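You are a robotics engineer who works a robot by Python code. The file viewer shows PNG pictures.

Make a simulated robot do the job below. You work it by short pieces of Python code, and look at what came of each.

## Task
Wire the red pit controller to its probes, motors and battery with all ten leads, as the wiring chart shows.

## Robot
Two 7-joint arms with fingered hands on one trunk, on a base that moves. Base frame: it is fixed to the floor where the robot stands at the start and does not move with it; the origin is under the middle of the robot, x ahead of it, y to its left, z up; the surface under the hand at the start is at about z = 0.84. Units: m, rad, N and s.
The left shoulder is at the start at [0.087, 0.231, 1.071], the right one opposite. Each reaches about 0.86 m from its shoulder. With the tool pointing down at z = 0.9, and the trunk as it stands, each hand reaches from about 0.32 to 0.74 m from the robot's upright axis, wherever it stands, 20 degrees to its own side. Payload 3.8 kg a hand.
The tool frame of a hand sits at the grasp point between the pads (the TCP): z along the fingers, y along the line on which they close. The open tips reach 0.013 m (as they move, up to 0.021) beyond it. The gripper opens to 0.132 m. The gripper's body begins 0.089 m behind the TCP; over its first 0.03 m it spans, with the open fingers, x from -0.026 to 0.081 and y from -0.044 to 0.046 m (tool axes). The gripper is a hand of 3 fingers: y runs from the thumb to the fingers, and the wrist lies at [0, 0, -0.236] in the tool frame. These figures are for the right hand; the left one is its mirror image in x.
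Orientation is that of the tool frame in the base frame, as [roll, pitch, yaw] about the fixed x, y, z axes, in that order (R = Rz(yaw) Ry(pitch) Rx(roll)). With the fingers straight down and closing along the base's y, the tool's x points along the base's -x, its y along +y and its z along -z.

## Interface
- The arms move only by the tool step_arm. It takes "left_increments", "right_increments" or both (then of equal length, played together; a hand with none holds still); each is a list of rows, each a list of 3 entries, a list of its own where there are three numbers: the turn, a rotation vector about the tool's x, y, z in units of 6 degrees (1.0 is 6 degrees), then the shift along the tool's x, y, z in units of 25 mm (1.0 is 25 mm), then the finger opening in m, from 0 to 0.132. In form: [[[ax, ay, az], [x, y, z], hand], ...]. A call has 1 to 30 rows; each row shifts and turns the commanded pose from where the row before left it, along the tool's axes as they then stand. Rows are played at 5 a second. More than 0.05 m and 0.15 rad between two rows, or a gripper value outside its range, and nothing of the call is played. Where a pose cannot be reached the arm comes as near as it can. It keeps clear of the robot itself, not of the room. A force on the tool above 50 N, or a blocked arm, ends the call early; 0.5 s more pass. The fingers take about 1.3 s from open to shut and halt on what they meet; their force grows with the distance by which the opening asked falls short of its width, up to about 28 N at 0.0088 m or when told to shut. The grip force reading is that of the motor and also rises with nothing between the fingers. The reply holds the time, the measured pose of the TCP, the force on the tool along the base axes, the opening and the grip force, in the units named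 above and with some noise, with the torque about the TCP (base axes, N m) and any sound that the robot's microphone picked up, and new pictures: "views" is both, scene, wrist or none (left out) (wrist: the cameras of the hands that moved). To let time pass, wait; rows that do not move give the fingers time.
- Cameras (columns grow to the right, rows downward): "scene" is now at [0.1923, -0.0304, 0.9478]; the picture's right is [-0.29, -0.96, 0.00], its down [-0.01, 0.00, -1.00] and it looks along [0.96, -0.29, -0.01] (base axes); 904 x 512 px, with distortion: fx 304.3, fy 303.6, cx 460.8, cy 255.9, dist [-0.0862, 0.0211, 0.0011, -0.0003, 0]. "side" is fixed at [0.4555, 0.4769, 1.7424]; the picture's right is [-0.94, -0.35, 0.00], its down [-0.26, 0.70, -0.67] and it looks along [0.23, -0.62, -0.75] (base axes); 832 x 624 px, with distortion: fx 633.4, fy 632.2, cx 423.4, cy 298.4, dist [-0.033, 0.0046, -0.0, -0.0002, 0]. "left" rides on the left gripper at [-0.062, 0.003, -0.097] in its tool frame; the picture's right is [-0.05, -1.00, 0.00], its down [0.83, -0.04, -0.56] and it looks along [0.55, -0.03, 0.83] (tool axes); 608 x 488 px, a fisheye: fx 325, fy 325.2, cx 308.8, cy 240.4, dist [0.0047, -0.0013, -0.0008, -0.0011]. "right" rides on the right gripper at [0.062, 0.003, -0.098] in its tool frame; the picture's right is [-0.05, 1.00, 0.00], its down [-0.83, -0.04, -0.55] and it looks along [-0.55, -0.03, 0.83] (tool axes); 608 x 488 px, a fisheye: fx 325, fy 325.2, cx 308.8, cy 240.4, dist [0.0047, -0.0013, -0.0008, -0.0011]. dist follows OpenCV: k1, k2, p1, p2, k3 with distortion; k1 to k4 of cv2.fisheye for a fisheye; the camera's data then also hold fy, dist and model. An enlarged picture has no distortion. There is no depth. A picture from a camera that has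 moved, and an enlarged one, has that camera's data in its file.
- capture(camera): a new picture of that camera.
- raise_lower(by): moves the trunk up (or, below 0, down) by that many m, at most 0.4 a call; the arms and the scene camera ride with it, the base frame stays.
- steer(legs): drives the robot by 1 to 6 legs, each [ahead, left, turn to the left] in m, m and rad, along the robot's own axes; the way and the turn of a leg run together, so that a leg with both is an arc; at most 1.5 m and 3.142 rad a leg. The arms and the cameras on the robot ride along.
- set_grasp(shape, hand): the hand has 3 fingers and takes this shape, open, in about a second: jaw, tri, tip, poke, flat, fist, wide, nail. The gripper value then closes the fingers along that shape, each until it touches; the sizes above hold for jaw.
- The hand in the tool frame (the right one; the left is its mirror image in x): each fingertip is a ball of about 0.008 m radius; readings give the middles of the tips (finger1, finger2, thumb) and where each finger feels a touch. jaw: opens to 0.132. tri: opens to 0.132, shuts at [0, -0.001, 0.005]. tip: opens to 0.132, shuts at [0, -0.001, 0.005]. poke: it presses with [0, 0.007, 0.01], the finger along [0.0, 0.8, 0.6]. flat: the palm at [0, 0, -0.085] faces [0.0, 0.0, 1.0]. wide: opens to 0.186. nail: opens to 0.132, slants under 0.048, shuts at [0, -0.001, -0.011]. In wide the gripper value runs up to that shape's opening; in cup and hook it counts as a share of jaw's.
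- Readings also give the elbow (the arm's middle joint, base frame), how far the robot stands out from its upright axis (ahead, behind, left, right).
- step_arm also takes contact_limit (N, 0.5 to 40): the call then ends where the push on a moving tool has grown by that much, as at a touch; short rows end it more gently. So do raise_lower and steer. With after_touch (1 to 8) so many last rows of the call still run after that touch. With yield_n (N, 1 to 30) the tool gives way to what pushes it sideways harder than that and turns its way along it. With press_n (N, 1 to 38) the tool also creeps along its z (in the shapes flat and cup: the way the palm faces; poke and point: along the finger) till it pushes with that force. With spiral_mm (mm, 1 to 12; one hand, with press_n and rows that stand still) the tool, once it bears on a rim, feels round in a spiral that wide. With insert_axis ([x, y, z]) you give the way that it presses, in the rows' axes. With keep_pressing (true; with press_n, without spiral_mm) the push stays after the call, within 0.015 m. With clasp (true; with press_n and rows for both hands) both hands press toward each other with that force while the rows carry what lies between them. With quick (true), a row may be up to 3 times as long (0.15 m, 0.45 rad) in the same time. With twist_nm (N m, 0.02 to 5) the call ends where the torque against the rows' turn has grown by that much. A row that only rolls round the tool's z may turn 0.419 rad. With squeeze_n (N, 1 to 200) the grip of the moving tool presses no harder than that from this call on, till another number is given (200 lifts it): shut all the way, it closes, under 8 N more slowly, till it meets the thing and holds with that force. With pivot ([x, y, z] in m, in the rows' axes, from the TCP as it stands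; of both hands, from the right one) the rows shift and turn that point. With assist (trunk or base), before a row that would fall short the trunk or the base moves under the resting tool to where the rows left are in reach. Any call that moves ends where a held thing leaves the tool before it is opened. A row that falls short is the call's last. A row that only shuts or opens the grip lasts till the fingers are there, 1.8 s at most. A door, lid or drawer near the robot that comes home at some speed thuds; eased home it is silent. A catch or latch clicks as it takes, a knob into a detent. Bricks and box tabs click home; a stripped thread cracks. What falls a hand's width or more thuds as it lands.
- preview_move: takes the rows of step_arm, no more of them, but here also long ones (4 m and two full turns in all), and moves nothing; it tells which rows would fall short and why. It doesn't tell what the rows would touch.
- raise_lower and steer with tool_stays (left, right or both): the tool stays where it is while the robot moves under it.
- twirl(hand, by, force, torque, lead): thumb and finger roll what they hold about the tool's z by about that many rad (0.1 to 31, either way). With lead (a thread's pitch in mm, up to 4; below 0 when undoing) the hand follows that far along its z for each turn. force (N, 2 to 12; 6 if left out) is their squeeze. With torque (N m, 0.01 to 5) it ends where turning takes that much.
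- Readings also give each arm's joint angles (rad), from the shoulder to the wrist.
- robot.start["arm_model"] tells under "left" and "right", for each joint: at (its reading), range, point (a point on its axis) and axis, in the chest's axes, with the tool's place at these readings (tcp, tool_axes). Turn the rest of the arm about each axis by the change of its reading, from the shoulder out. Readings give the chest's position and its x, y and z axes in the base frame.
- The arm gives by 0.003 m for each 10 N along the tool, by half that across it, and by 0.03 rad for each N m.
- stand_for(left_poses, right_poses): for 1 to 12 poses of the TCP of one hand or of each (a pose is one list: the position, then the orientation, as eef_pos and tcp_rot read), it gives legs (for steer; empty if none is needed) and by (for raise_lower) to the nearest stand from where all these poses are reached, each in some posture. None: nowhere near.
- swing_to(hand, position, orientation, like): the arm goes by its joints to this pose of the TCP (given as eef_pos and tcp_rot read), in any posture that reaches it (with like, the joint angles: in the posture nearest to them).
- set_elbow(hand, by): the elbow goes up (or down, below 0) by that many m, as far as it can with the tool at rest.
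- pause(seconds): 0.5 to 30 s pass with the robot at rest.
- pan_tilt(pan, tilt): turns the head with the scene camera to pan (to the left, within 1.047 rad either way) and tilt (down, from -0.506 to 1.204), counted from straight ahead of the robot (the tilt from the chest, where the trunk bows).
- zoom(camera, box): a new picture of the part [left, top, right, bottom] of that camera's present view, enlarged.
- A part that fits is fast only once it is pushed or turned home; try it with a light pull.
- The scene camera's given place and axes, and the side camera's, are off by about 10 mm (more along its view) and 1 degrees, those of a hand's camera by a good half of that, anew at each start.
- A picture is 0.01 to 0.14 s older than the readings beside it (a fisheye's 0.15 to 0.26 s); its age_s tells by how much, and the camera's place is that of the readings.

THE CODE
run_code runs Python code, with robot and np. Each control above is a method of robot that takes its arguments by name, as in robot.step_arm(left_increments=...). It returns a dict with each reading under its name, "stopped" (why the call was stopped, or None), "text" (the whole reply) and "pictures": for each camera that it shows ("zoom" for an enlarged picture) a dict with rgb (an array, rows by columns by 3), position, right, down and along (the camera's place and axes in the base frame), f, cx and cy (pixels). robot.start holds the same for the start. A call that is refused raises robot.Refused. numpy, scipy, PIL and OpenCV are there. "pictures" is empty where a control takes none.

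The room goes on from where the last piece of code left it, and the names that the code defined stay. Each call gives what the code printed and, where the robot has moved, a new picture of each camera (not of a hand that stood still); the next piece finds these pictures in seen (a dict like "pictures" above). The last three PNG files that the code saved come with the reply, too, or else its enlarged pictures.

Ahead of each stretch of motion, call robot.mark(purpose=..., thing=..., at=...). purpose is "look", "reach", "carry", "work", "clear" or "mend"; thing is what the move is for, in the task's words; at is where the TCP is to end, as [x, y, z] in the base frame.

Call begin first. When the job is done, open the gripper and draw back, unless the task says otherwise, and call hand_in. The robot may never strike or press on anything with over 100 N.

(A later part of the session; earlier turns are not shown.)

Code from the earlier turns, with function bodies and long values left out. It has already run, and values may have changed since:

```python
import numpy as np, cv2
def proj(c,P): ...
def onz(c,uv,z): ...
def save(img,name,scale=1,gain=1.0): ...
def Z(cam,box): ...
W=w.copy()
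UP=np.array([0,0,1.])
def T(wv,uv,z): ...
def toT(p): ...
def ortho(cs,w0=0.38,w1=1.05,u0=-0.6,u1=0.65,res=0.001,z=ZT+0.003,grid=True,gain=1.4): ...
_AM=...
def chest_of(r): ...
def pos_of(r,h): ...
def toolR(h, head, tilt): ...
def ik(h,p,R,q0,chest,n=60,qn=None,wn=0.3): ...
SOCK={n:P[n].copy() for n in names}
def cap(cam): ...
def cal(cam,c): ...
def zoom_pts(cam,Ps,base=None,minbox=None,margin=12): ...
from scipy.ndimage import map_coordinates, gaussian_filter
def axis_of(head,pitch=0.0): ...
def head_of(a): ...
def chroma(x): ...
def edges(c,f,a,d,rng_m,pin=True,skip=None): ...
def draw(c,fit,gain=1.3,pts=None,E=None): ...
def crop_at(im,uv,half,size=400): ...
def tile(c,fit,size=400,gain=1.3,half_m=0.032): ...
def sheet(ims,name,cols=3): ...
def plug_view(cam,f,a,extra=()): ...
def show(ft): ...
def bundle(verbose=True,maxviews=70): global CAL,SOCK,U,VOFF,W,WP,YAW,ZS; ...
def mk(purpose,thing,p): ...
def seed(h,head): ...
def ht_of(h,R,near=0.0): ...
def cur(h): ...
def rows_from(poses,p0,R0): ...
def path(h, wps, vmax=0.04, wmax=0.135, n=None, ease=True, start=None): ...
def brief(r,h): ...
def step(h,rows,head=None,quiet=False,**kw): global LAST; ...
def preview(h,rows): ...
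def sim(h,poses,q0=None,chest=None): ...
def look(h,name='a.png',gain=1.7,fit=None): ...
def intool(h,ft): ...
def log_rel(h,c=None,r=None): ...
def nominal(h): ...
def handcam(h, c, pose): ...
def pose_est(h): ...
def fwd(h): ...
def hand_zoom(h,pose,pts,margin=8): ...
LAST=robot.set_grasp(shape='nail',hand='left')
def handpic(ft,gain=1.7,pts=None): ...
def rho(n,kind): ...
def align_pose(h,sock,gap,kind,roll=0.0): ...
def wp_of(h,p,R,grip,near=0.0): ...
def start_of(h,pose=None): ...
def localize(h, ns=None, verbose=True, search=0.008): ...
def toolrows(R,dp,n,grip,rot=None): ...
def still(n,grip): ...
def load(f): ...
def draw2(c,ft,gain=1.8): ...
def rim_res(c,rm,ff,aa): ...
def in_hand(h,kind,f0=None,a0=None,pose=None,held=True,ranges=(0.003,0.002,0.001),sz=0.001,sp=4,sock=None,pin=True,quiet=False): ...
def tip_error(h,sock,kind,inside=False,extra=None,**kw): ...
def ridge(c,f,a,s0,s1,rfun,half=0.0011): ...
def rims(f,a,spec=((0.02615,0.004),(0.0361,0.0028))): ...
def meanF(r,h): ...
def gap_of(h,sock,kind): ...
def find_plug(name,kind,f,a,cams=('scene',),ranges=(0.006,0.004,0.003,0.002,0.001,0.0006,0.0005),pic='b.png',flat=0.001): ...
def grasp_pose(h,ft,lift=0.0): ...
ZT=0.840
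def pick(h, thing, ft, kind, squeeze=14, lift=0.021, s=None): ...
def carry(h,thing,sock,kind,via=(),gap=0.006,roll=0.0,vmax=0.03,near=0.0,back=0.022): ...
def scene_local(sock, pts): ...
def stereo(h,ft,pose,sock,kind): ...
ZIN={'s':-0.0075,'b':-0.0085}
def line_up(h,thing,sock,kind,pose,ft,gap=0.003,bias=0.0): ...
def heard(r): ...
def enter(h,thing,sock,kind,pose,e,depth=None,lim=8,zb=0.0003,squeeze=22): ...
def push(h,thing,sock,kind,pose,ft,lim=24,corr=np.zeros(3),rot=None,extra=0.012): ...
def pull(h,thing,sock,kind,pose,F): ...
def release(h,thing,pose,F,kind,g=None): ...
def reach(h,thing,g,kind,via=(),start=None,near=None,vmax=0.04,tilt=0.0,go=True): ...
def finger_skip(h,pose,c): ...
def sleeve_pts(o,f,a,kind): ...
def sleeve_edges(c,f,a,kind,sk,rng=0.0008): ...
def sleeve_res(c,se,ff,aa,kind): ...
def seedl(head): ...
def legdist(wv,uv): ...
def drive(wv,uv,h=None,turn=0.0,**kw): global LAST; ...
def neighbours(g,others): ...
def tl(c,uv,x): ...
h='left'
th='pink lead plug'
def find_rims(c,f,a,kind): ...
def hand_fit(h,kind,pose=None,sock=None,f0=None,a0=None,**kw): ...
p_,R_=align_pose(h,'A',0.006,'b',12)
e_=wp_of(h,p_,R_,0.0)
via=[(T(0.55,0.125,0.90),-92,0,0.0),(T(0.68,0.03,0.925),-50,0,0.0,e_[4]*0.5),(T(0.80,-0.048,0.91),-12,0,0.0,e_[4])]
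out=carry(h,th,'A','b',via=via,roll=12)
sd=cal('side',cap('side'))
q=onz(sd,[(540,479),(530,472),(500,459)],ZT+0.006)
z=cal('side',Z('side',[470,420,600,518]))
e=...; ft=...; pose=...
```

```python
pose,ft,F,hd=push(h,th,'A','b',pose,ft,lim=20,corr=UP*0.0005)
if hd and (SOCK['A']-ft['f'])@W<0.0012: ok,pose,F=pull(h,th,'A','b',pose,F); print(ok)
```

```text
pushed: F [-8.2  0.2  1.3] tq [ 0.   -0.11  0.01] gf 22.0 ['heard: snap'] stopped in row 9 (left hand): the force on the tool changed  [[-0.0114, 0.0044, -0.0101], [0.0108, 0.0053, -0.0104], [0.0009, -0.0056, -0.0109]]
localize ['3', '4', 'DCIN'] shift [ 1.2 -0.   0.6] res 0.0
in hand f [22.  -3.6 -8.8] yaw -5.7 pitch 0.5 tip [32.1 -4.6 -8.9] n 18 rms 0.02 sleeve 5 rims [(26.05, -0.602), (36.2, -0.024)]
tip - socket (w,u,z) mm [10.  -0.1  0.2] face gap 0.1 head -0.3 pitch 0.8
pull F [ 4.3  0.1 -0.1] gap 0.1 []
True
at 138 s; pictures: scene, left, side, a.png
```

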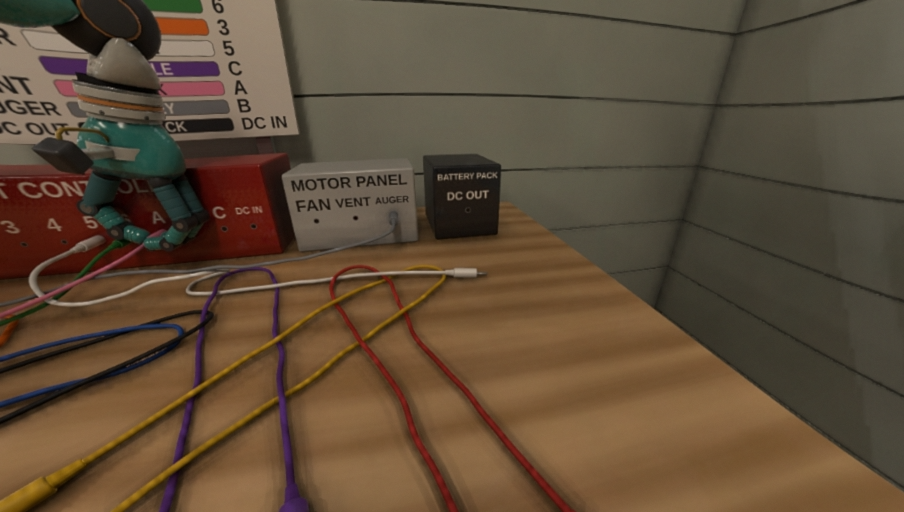

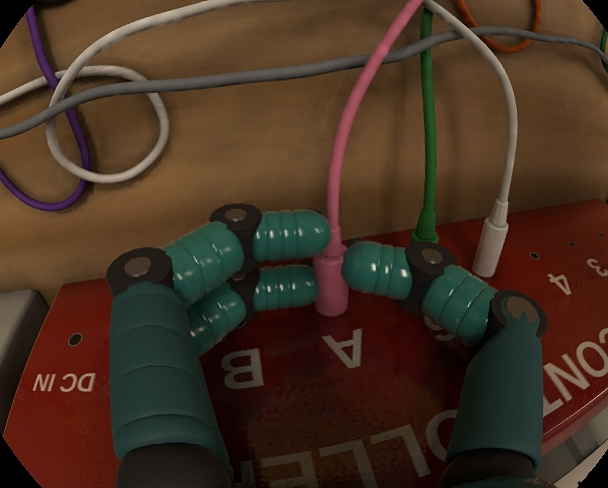

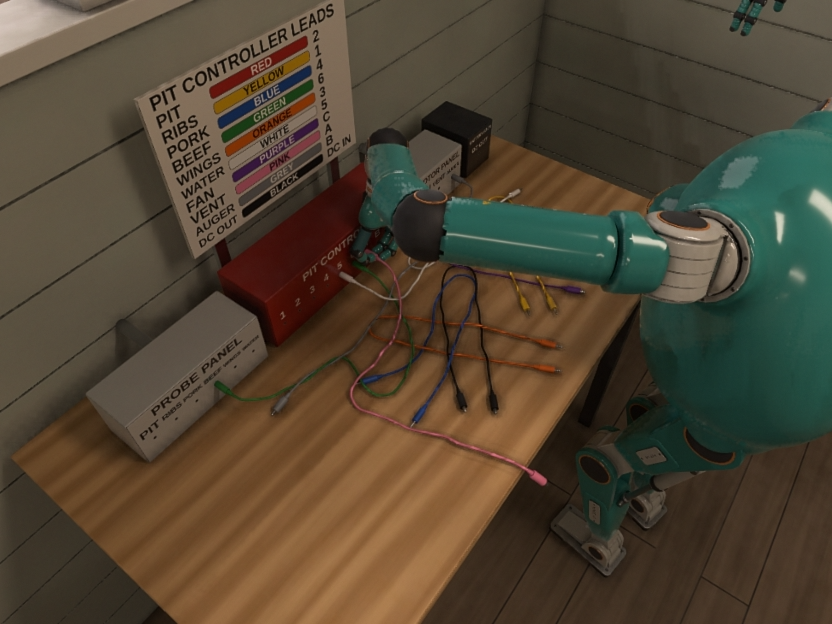

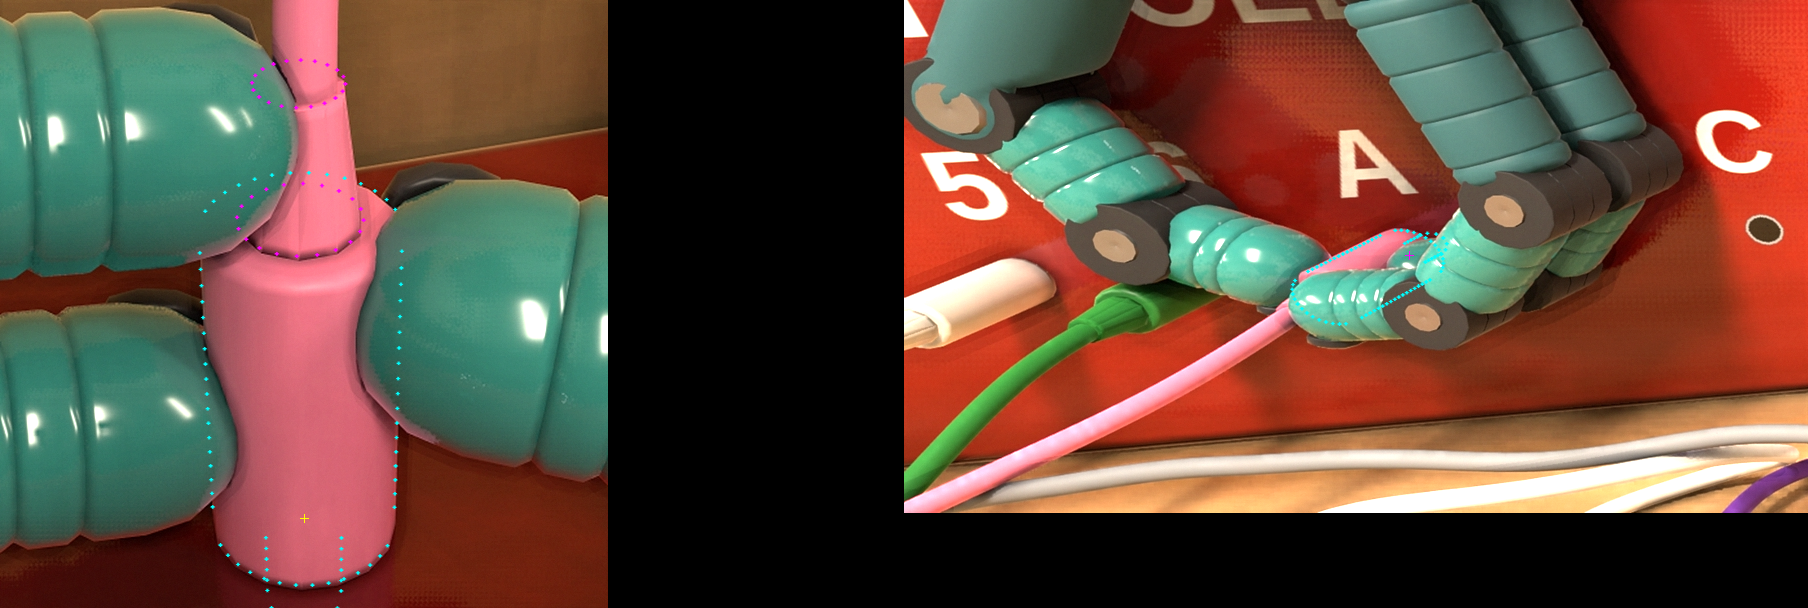

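```python
sd=cal('side',zoom_pts('side',[T(0.40,0.135,0.84),T(0.64,0.19,0.84)]))
def trace(c,ws,u0,u1,z,col):
    out=[]
    for wv in ws:
        us=np.arange(u0,u1,0.0002); uv=proj(c,[T(wv,u_,z) for u_ in us]); im=c['rgb'].astype(float)
        s=np.stack([map_coordinates(im[...,k],[uv[:,1],uv[:,0]],order=1) for k in range(3)],-1); m=col(s)
        out.append((wv,us[m].mean() if m.any() else np.nan,m.sum()*0.0002))
    return np.array(out)
pinkm=lambda s:(s[:,2]>s[:,1]*0.98)&(s[:,0]>s[:,1]*1.35)
tr=trace(sd,np.arange(0.44,0.62,0.015),0.11,0.21,ZT+0.003,pinkm); print(tr)
save(sd['rgb'],'a.png',1,1.3)
q0=LAST['left_joint angles']; ch=chest_of(LAST)
for wv,uv in [(0.48,0.145),(0.50,0.15),(0.52,0.153),(0.54,0.158),(0.50,0.19),(0.50,0.22),(0.52,0.22),(0.6,0.28)]:
    q,er,mg,el=ik('left',T(wv,uv,0.837),toolR('left',-170,0),[1.43,2.39,-2.05,2.41,-1.76,0.78,-0.9],ch); print(wv,uv,np.round(q,2),round(er,4),round(mg,2))
print(_AM['left']['rg'].T)
```

```text
[[0.44   0.1347 0.0044]
 [0.455  0.1359 0.004 ]
 [0.47   0.1385 0.004 ]
 [0.485  0.1424 0.0042]
 [0.5    0.1461 0.004 ]
 [0.515  0.1504 0.0042]
 [0.53   0.1549 0.004 ]
 [0.545  0.1595 0.004 ]
 [0.56   0.1608 0.0038]
 [0.575  0.165  0.0042]
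 [0.59   0.1714 0.0046]
 [0.605  0.1782 0.0046]]
0.48 0.145 [ 0.59  2.4  -1.59  2.49 -1.88  0.3  -0.7 ] 0.0029 0.02
0.5 0.15 [ 0.6   2.38 -1.53  2.45 -1.72  0.34 -0.81] 0.0 0.06
0.52 0.153 [ 0.66  2.35 -1.51  2.41 -1.62  0.41 -0.88] 0.0 0.11
0.54 0.158 [ 0.72  2.32 -1.5   2.35 -1.55  0.47 -0.94] 0.0 0.16
0.5 0.19 [ 0.54  2.39 -1.55  2.33 -1.35  0.28 -1.24] 0.0 0.18
0.5 0.22 [ 0.6   2.38 -1.63  2.23 -1.11  0.3  -1.53] 0.0 0.19
0.52 0.22 [ 0.64  2.35 -1.59  2.2  -1.14  0.37 -1.46] 0.0 0.21
0.6 0.28 [ 0.81  2.19 -1.58  1.83 -0.97  0.64 -1.64] 0.0 0.37
[[-1.1519 -0.4014 -2.5656  0.0349 -2.8623 -2.0071 -3.002 ]
 [ 2.9671  2.5656  2.5656  2.5133  2.8623  2.0071  3.002 ]]
at 138 s; pictures: a.png
```

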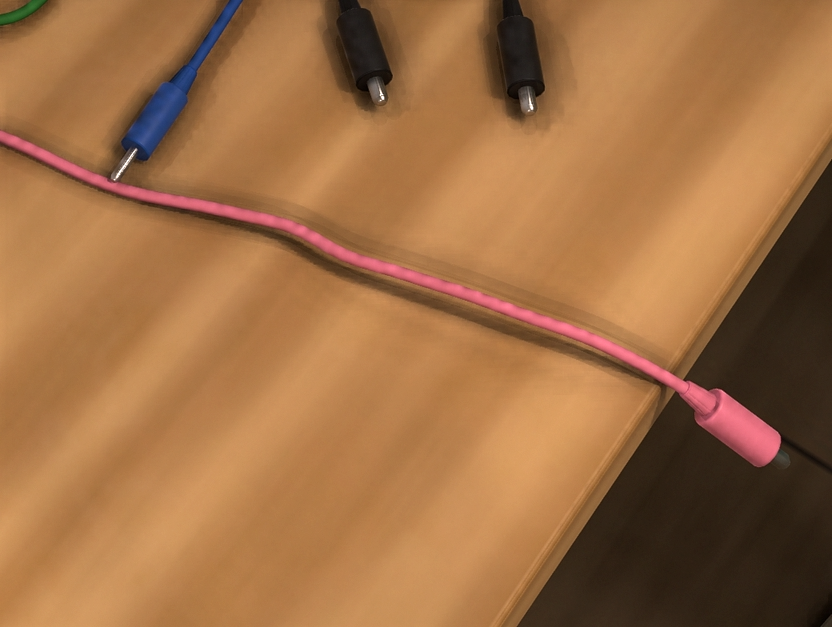

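```python
st,up=release(h,th,pose,F,'b')
pg=T(0.521,0.1535,0.852); mk('mend','pink lead, its plug over the edge',pg)
rows,ps,he=path(h,[up,(T(0.82,-0.04,0.925),-22,0,0.02,st[4]*0.6),(T(0.63,0.12,0.92),-120,0,0.02),(pg+UP*0.02,-164,0,0.02),(pg,-164,0,0.02)],start=st)
pv=preview(h,rows); print(len(rows),pv[:300])
if pv.startswith('every'):
    r=step(h,rows,head=he); pose=pose_est(h); c=handcam(h,cap(h),pose)
    z=hand_zoom(h,pose,[T(0.47,0.14,0.845),T(0.56,0.162,0.845)]); save(draw(z,None,1.5,[pose[0]+pose[1]@np.array([x_,-0.001,0.006]) for x_ in(-0.012,0,0.012)]),'a.png')
    print(trace(z,np.arange(0.50,0.55,0.01),0.14,0.17,ZT+0.006,pinkm))
```

```text
released, width 0.0176 [] None
23 every row is in reach
left fingertips at the last pose, as now bent (base frame): [[0.556, 0.016, 0.862], [0.532, 0.016, 0.862], [0.543, -0.021, 0.863]]
t=143.5 left T=[0.5208 0.152  0.8497] head -163.7 tilt 0.1 roll [ 0.3 -0.   0. ] F(w,u,z)=[ 0.4 -0.3 -0.8] width 0.0189 gf 0.0 q=[ 1.36  2.45 -1.97  2.41 -1.67  0.78 -0.88] stop=None
   > left joints allow a turn about the tool's z of: [2.094, -3.84]
   > stops so far: 1
[[0.5    0.1491 0.004 ]
 [0.51   0.152  0.0038]
 [0.52   0.1547 0.004 ]
 [0.53   0.1576 0.0042]
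 [0.54   0.1601 0.004 ]
 [0.55   0.1609 0.004 ]]
at 143 s; pictures: scene, left, side, a.png
```

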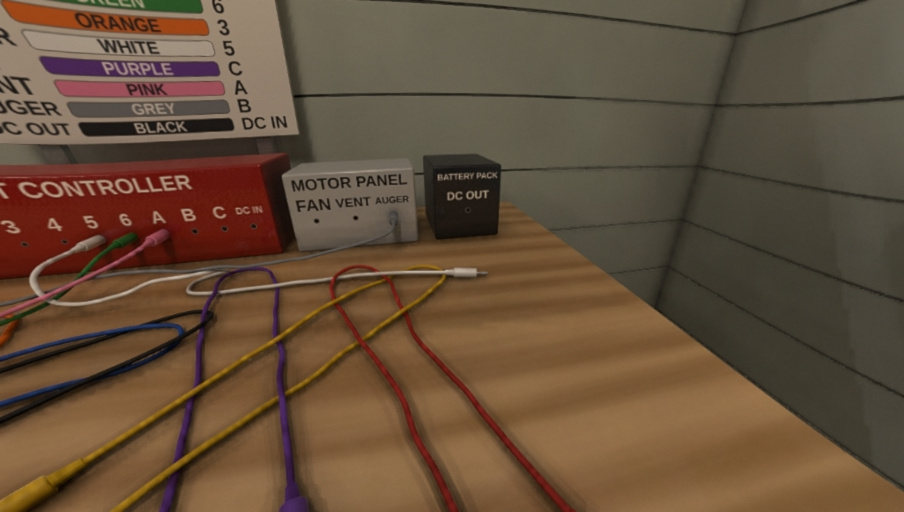

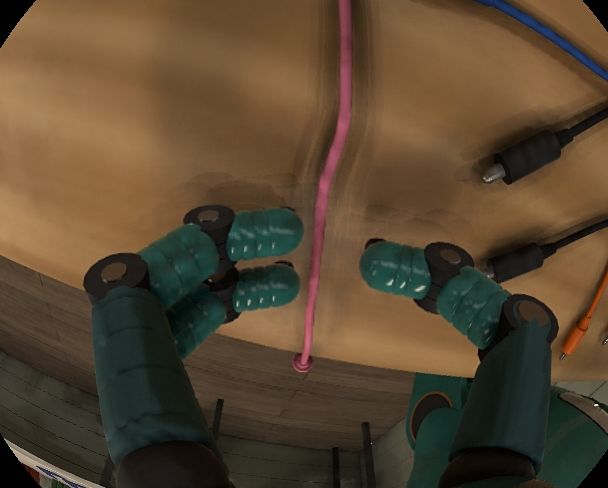

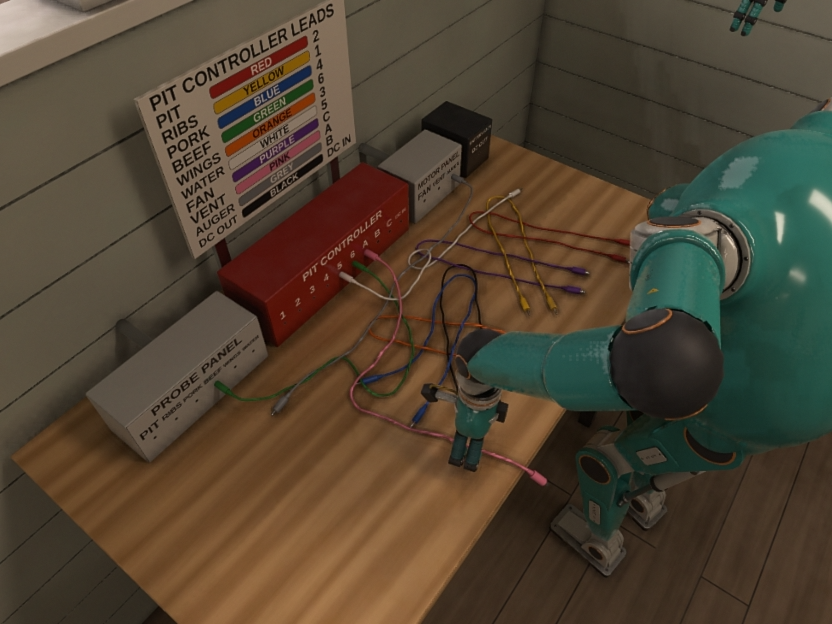

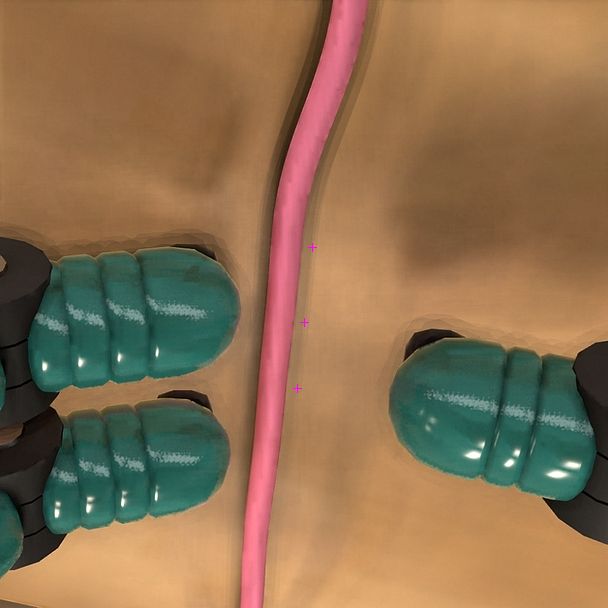

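```python
mk('mend','pink lead, its plug over the edge',T(0.52,0.155,0.838))
g=0.02; rows=[[[0,0,0],[0,0.0033/0.05,0.0095/0.05],g]]*2+still(2,g)
r=step(h,rows,press_n=2,quiet=True); brief(r,h)
r=step(h,still(4,0),squeeze_n=8,quiet=True); brief(r,h)
pose=pose_est(h); z=hand_zoom(h,pose,[T(0.48,0.14,0.845),T(0.55,0.162,0.845)]); save(draw(z,None,1.5),'a.png'); print(r['left_fingertips'])
```

```text
t=144.4 left T=[0.519  0.1554 0.8389] head -164.0 tilt 0.1 roll [ 0.3 -0.   0. ] F(w,u,z)=[0.9 0.2 0.8] width 0.0189 gf 0.0 q=[ 1.36  2.42 -2.01  2.39 -1.7   0.74 -0.86] stop=None
   > left_mean force: [0.04, -0.05, -0.51]
   > right_mean force: [0.24, -0.06, 0.02]
   > left joints allow a turn about the tool's z of: [2.094, -3.84]
   > stops so far: 1
t=146.3 left T=[0.519  0.1554 0.839 ] head -164.0 tilt 0.1 roll [ 0.3 -0.   0. ] F(w,u,z)=[ 0.3  0.2 -0.5] width 0.0000 gf 7.9 q=[ 1.36  2.42 -2.01  2.39 -1.7   0.74 -0.86] stop=None
   > left_mean force: [-0.22, 0.03, 0.1]
   > right_mean force: [0.14, -0.01, -0.16]
   > left joints allow a turn about the tool's z of: [2.094, -3.84]
   > stops so far: 1
[[-0.0119, 0.0046, -0.0095], [0.0122, 0.0042, -0.0112], [0.0004, -0.0089, -0.0121]]
at 146 s; pictures: scene, left, side, a.png
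```

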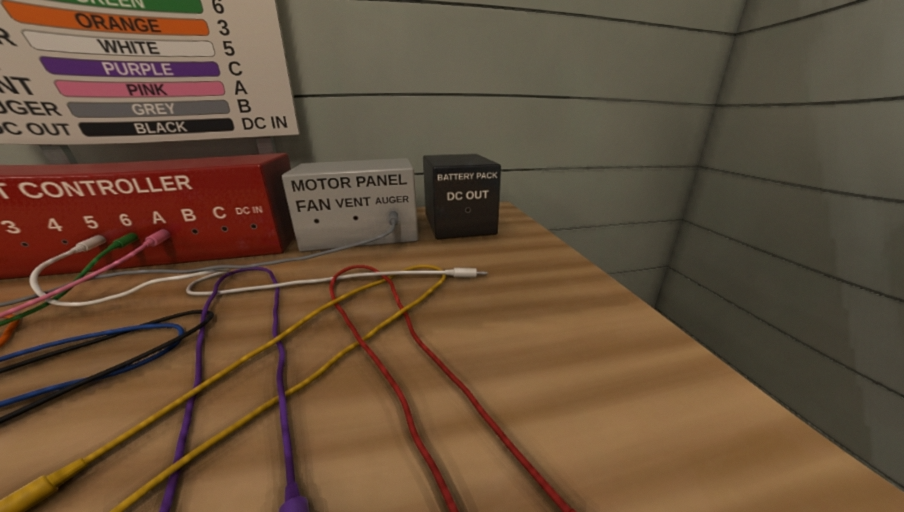

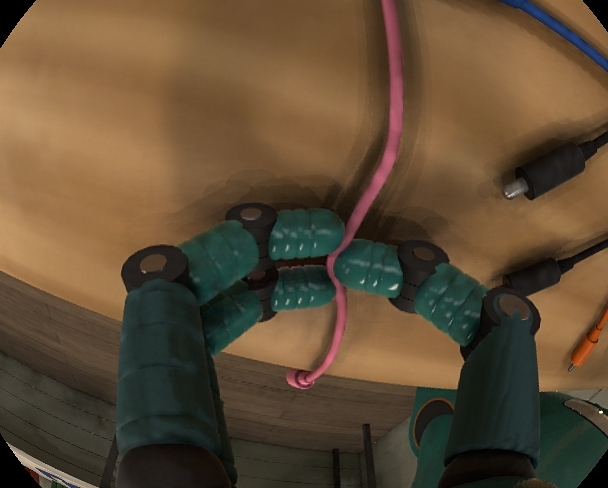

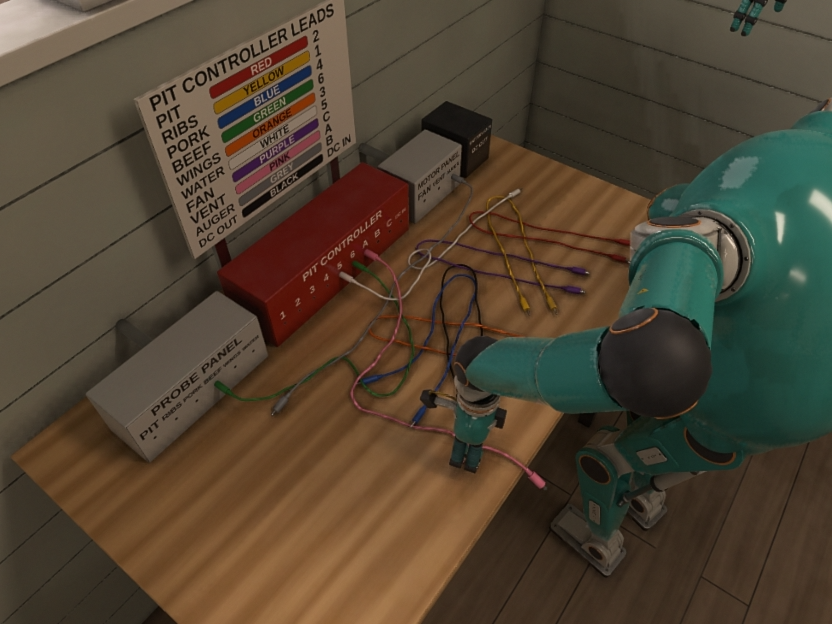

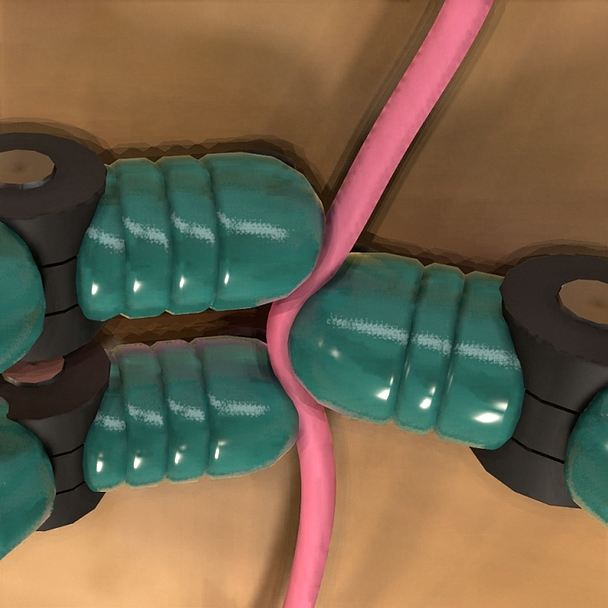

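```python
pe=T(0.645,0.25,0.842); mk('mend','pink lead, its plug over the edge',pe)
rows,ps,he=path(h,[(T(0.535,0.163,0.86),-163,0,0),(T(0.61,0.222,0.858),-158,0,0),(pe,-156,0,0)],vmax=0.02,start=start_of(h))
pv=preview(h,rows); print(len(rows),pv[:100])
r=step(h,rows,head=he)
save(ortho([cal('side',cap('side'))],w0=0.33,u0=-0.35,u1=0.45,res=0.0008),'a.png')
```

```text
10 every row is in reach
left fingertips at the last pose, as now bent (base frame): [[0.7, 0.061, 0.85
t=148.7 left T=[0.6438 0.2501 0.8416] head -156.0 tilt -0.2 roll [-0.1  0.   0. ] F(w,u,z)=[-0.5  0.2  0.9] width 0.0000 gf 7.7 q=[ 1.44  2.14 -1.93  1.82 -1.28  0.86 -1.12] stop=None
   > left joints allow a turn about the tool's z of: [1.92, -4.189]
   > stops so far: 1
at 149 s; pictures: scene, left, side, a.png
```

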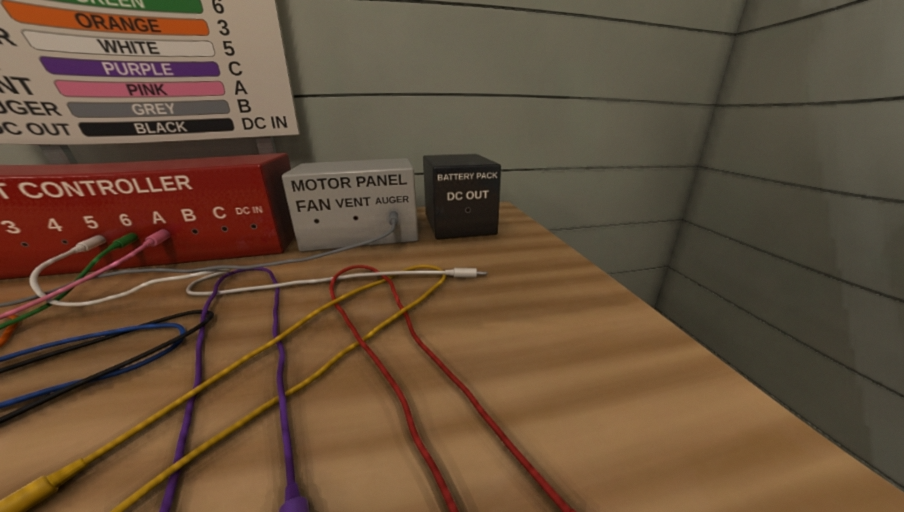

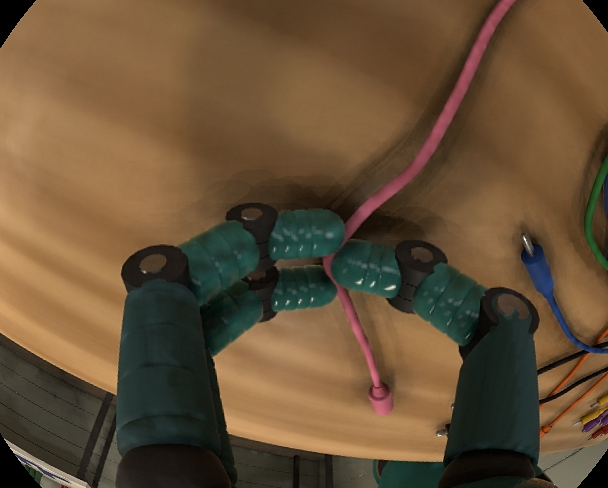

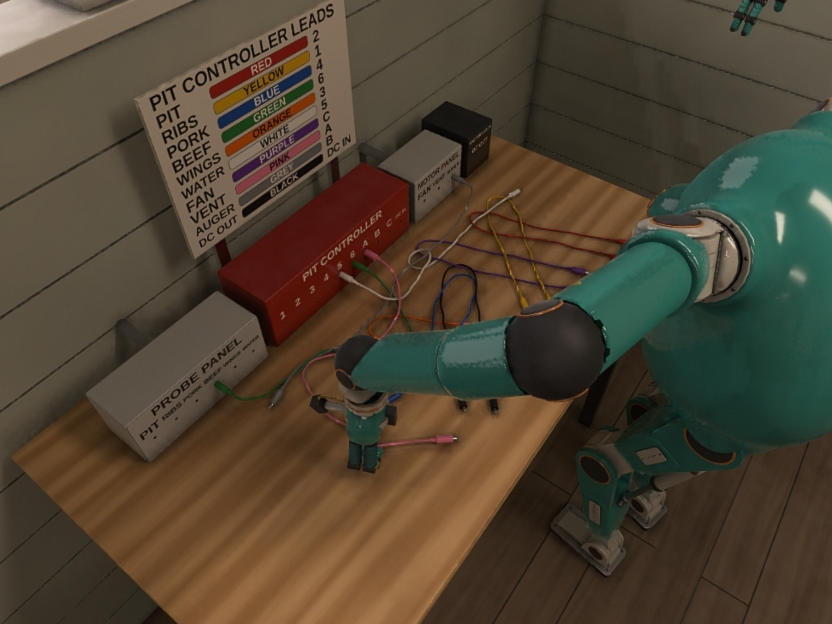

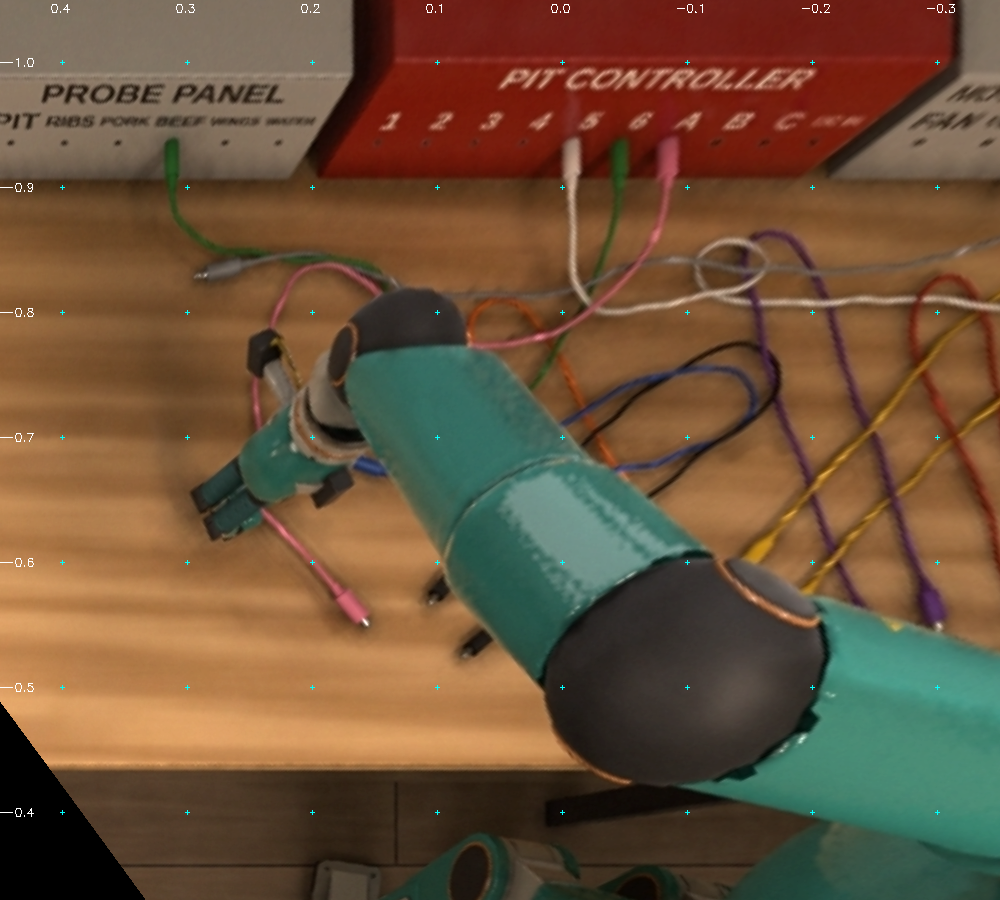

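```python
mk('clear','pink lead',pos_of(LAST,h)+UP*0.012)
r=step(h,still(1,0.024)+[[[0,0,0],[0,0,-0.1],0.024],[[0,0,0],[0,0,-0.4],0.024]],quiet=True)
n1=find_plug('n1','b',T(0.557,0.161,ZT+0.0065),axis_of(-138),cams=('side',),ranges=(0.008,0.006,0.004,0.003,0.002,0.001,0.0006))
if n1['n']>45 and n1['rms']<0.1:
    ft=reach(h,th,n1,'b',via=[],near=-140)
```

```text
n1 f(T)=[0.5532 0.1581 0.8464] head -124.2 pitch -0.0 n=67 rms=0.04
5 every row is in reach | sim (np.float64(0.0), np.float64(0.19))
t=152.2 left T=[0.564  0.1777 0.8493] head -129.8 tilt 0.2 roll [-0.1 -0.  -0. ] F(w,u,z)=[ 1.1 -0.4  0.4] width 0.0241 gf 0.0 q=[ 1.38  2.34 -1.91  2.24 -1.53  0.81 -0.37] stop=None
   > left joints allow a turn about the tool's z of: [2.618, -3.316]
   > stops so far: 1
in hand f [24.5 -3.6  2.8] yaw -5.4 pitch 0.2 tip [34.6 -4.6  2.8] n 55 rms 0.03 sleeve 10 rims [(26.1, -0.581), (36.2, -0.05)]
f(T)=[0.5518 0.1567 0.847 ] head -124.4 pitch 0.4 n=55 rms=0.03
at 152 s; pictures: scene, left, side, b.png, a.png
```

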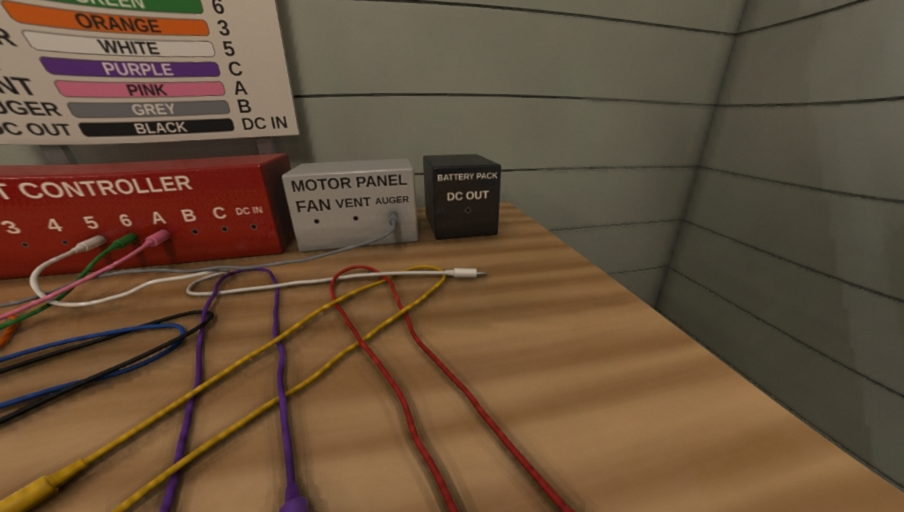

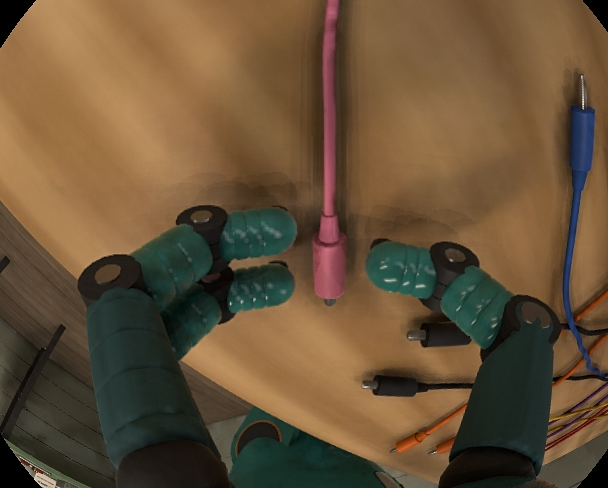

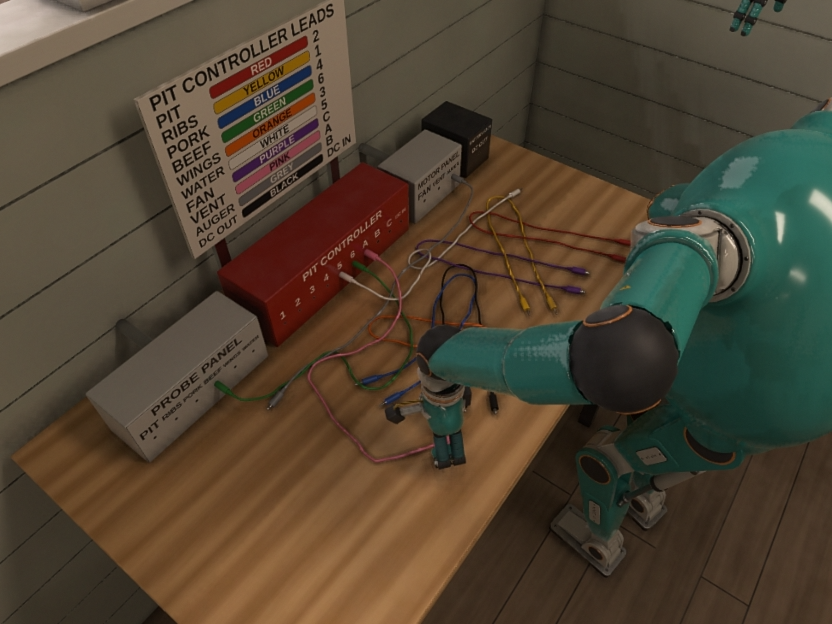

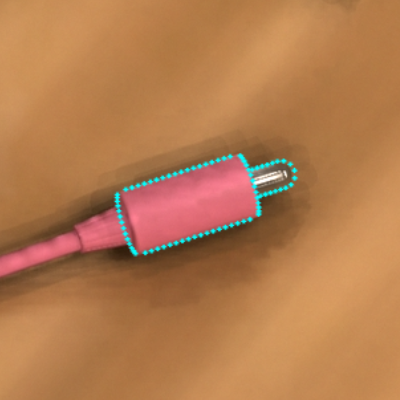

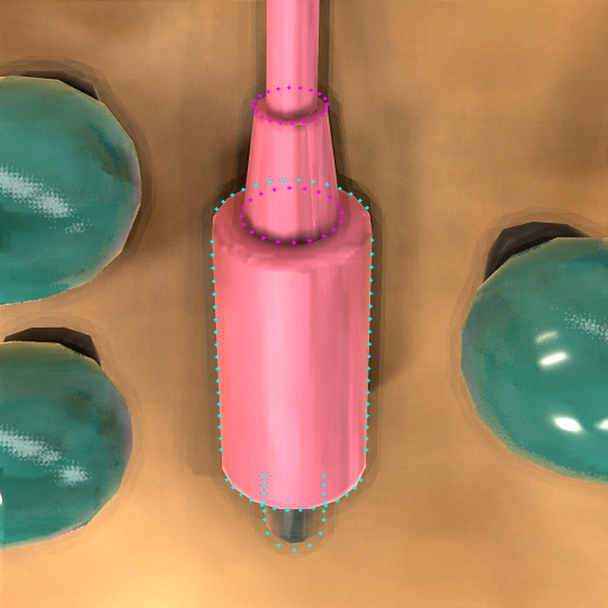

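```python
x=pick(h,th,ft,'b',squeeze=12,press=3)
good=lambda x,kind: abs(x['ft'][2]-ZIN[kind])<0.0017 and abs(x['at'][2])<0.07 and abs(abs(x['ft'][0])-0.0228)<0.002
if good(x,'b'):
    p_,R_=align_pose(h,'VENT',0.006,'b',-4); e_=wp_of(h,p_,R_,0.0)
    via=[(T(0.61,0.17,0.96),-118,0,0.0),(T(0.69,0.09,1.05),-85,0,0.0),(T(0.73,-0.11,1.03),-42,0,0.0),(T(0.79,-0.275,0.925),-12,0,0.0,e_[4])]
    out=carry(h,th,'VENT','b',via=via,roll=-4,vmax=0.033)
    if out: pose,ft,e=out; dv=stereo(h,ft,pose,'VENT','b')
```

```text
t=153.4 left T=[0.5634 0.1763 0.8378] head -129.8 tilt 0.2 roll [-0.1 -0.  -0. ] F(w,u,z)=[0.  0.2 3. ] width 0.0245 gf 0.0 q=[ 1.36  2.31 -1.94  2.24 -1.57  0.77 -0.34] stop=None
   > left_mean force: [-0.55, 0.17, 0.34]
   > left_touch: [[-0.0116, 0.0163, -0.0028], -, [0.0006, -0.0213, -0.0031]]
   > right_mean force: [-0.2, 0.46, 0.16]
   > left joints allow a turn about the tool's z of: [2.618, -3.316]
   > stops so far: 1
t=154.7 left T=[0.5633 0.1761 0.8373] head -129.8 tilt 0.2 roll [-0.1 -0.  -0. ] F(w,u,z)=[-0.2  0.2  1.3] width 0.0079 gf 11.9 q=[ 1.36  2.31 -1.94  2.24 -1.57  0.76 -0.34] stop=None
   > left_mean force: [-0.03, 0.08, 2.62]
   > left_touch: [[-0.0102, 0.0041, -0.0104], [0.0112, 0.0046, -0.0099], [0.0008, -0.0082, -0.0113]]
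   > right_mean force: [0.2, -0.03, 0.21]
   > left joints allow a turn about the tool's z of: [2.618, -3.316]
   > stops so far: 1
in hand f [21.1 -4.5 -9.6] yaw -6.0 pitch -0.5 tip [31.2 -5.6 -9.5] n 22 rms 0.03 sleeve 5 rims [(26.05, -0.444), (36.15, -0.055)]
t=156.0 left T=[0.5632 0.1756 0.8576] head -129.8 tilt 0.2 roll [-0.1 -0.  -0. ] F(w,u,z)=[-0.2  0.4 -0.4] width 0.0072 gf 12.0 q=[ 1.36  2.36 -1.88  2.26 -1.52  0.83 -0.38] stop=None
   > left_touch: [[-0.011, 0.0037, -0.0112], [0.0116, 0.0048, -0.011], [0.0009, -0.0072, -0.0112]]
   > left joints allow a turn about the tool's z of: [2.618, -3.316]
   > stops so far: 1
in hand f [21.9 -4.6 -8.8] yaw -6.4 pitch -0.6 tip [32.  -5.7 -8.7] n 22 rms 0.06 sleeve 5 rims [(26.15, -0.454), (36.15, -0.036)]
25 every row is in reach | sim (np.float64(0.0), np.float64(0.14))
t=161.5 left T=[ 0.8722 -0.3015  0.874 ] head -6.3 tilt 0.9 roll [-3.9 -0.  -0.1] F(w,u,z)=[-0.5  0.3 -0.6] width 0.0073 gf 11.9 q=[ 1.6   0.75 -1.26  1.27 -1.61  1.43  2.53] stop=None
   > left_touch: [[-0.0102, 0.0029, -0.0106], [0.0118, 0.0044, -0.0114], [0.0009, -0.007, -0.0111]]
   > left joints allow a turn about the tool's z of: [5.411, -0.349]
   > stops so far: 1
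localize ['DCIN', 'DCOUT'] shift [ 1.3 -2.   1.5] res 0.1
in hand f [20.8 -4.3 -9.7] yaw -6.1 pitch -0.6 tip [31.  -5.4 -9.6] n 22 rms 0.03 sleeve 5 rims [(26.05, -0.543), (36.15, -0.038)]
tip - socket (w,u,z) mm [-4.7 -0.4  1.4] face gap 14.8 head -0.2 pitch 0.0
scene off [-0.   0.3] depth along the hand camera ray (mm): [1.1 1.2 1.1 1.2 1.2]
at 162 s; pictures: scene, left, side, a.png, b.png
```

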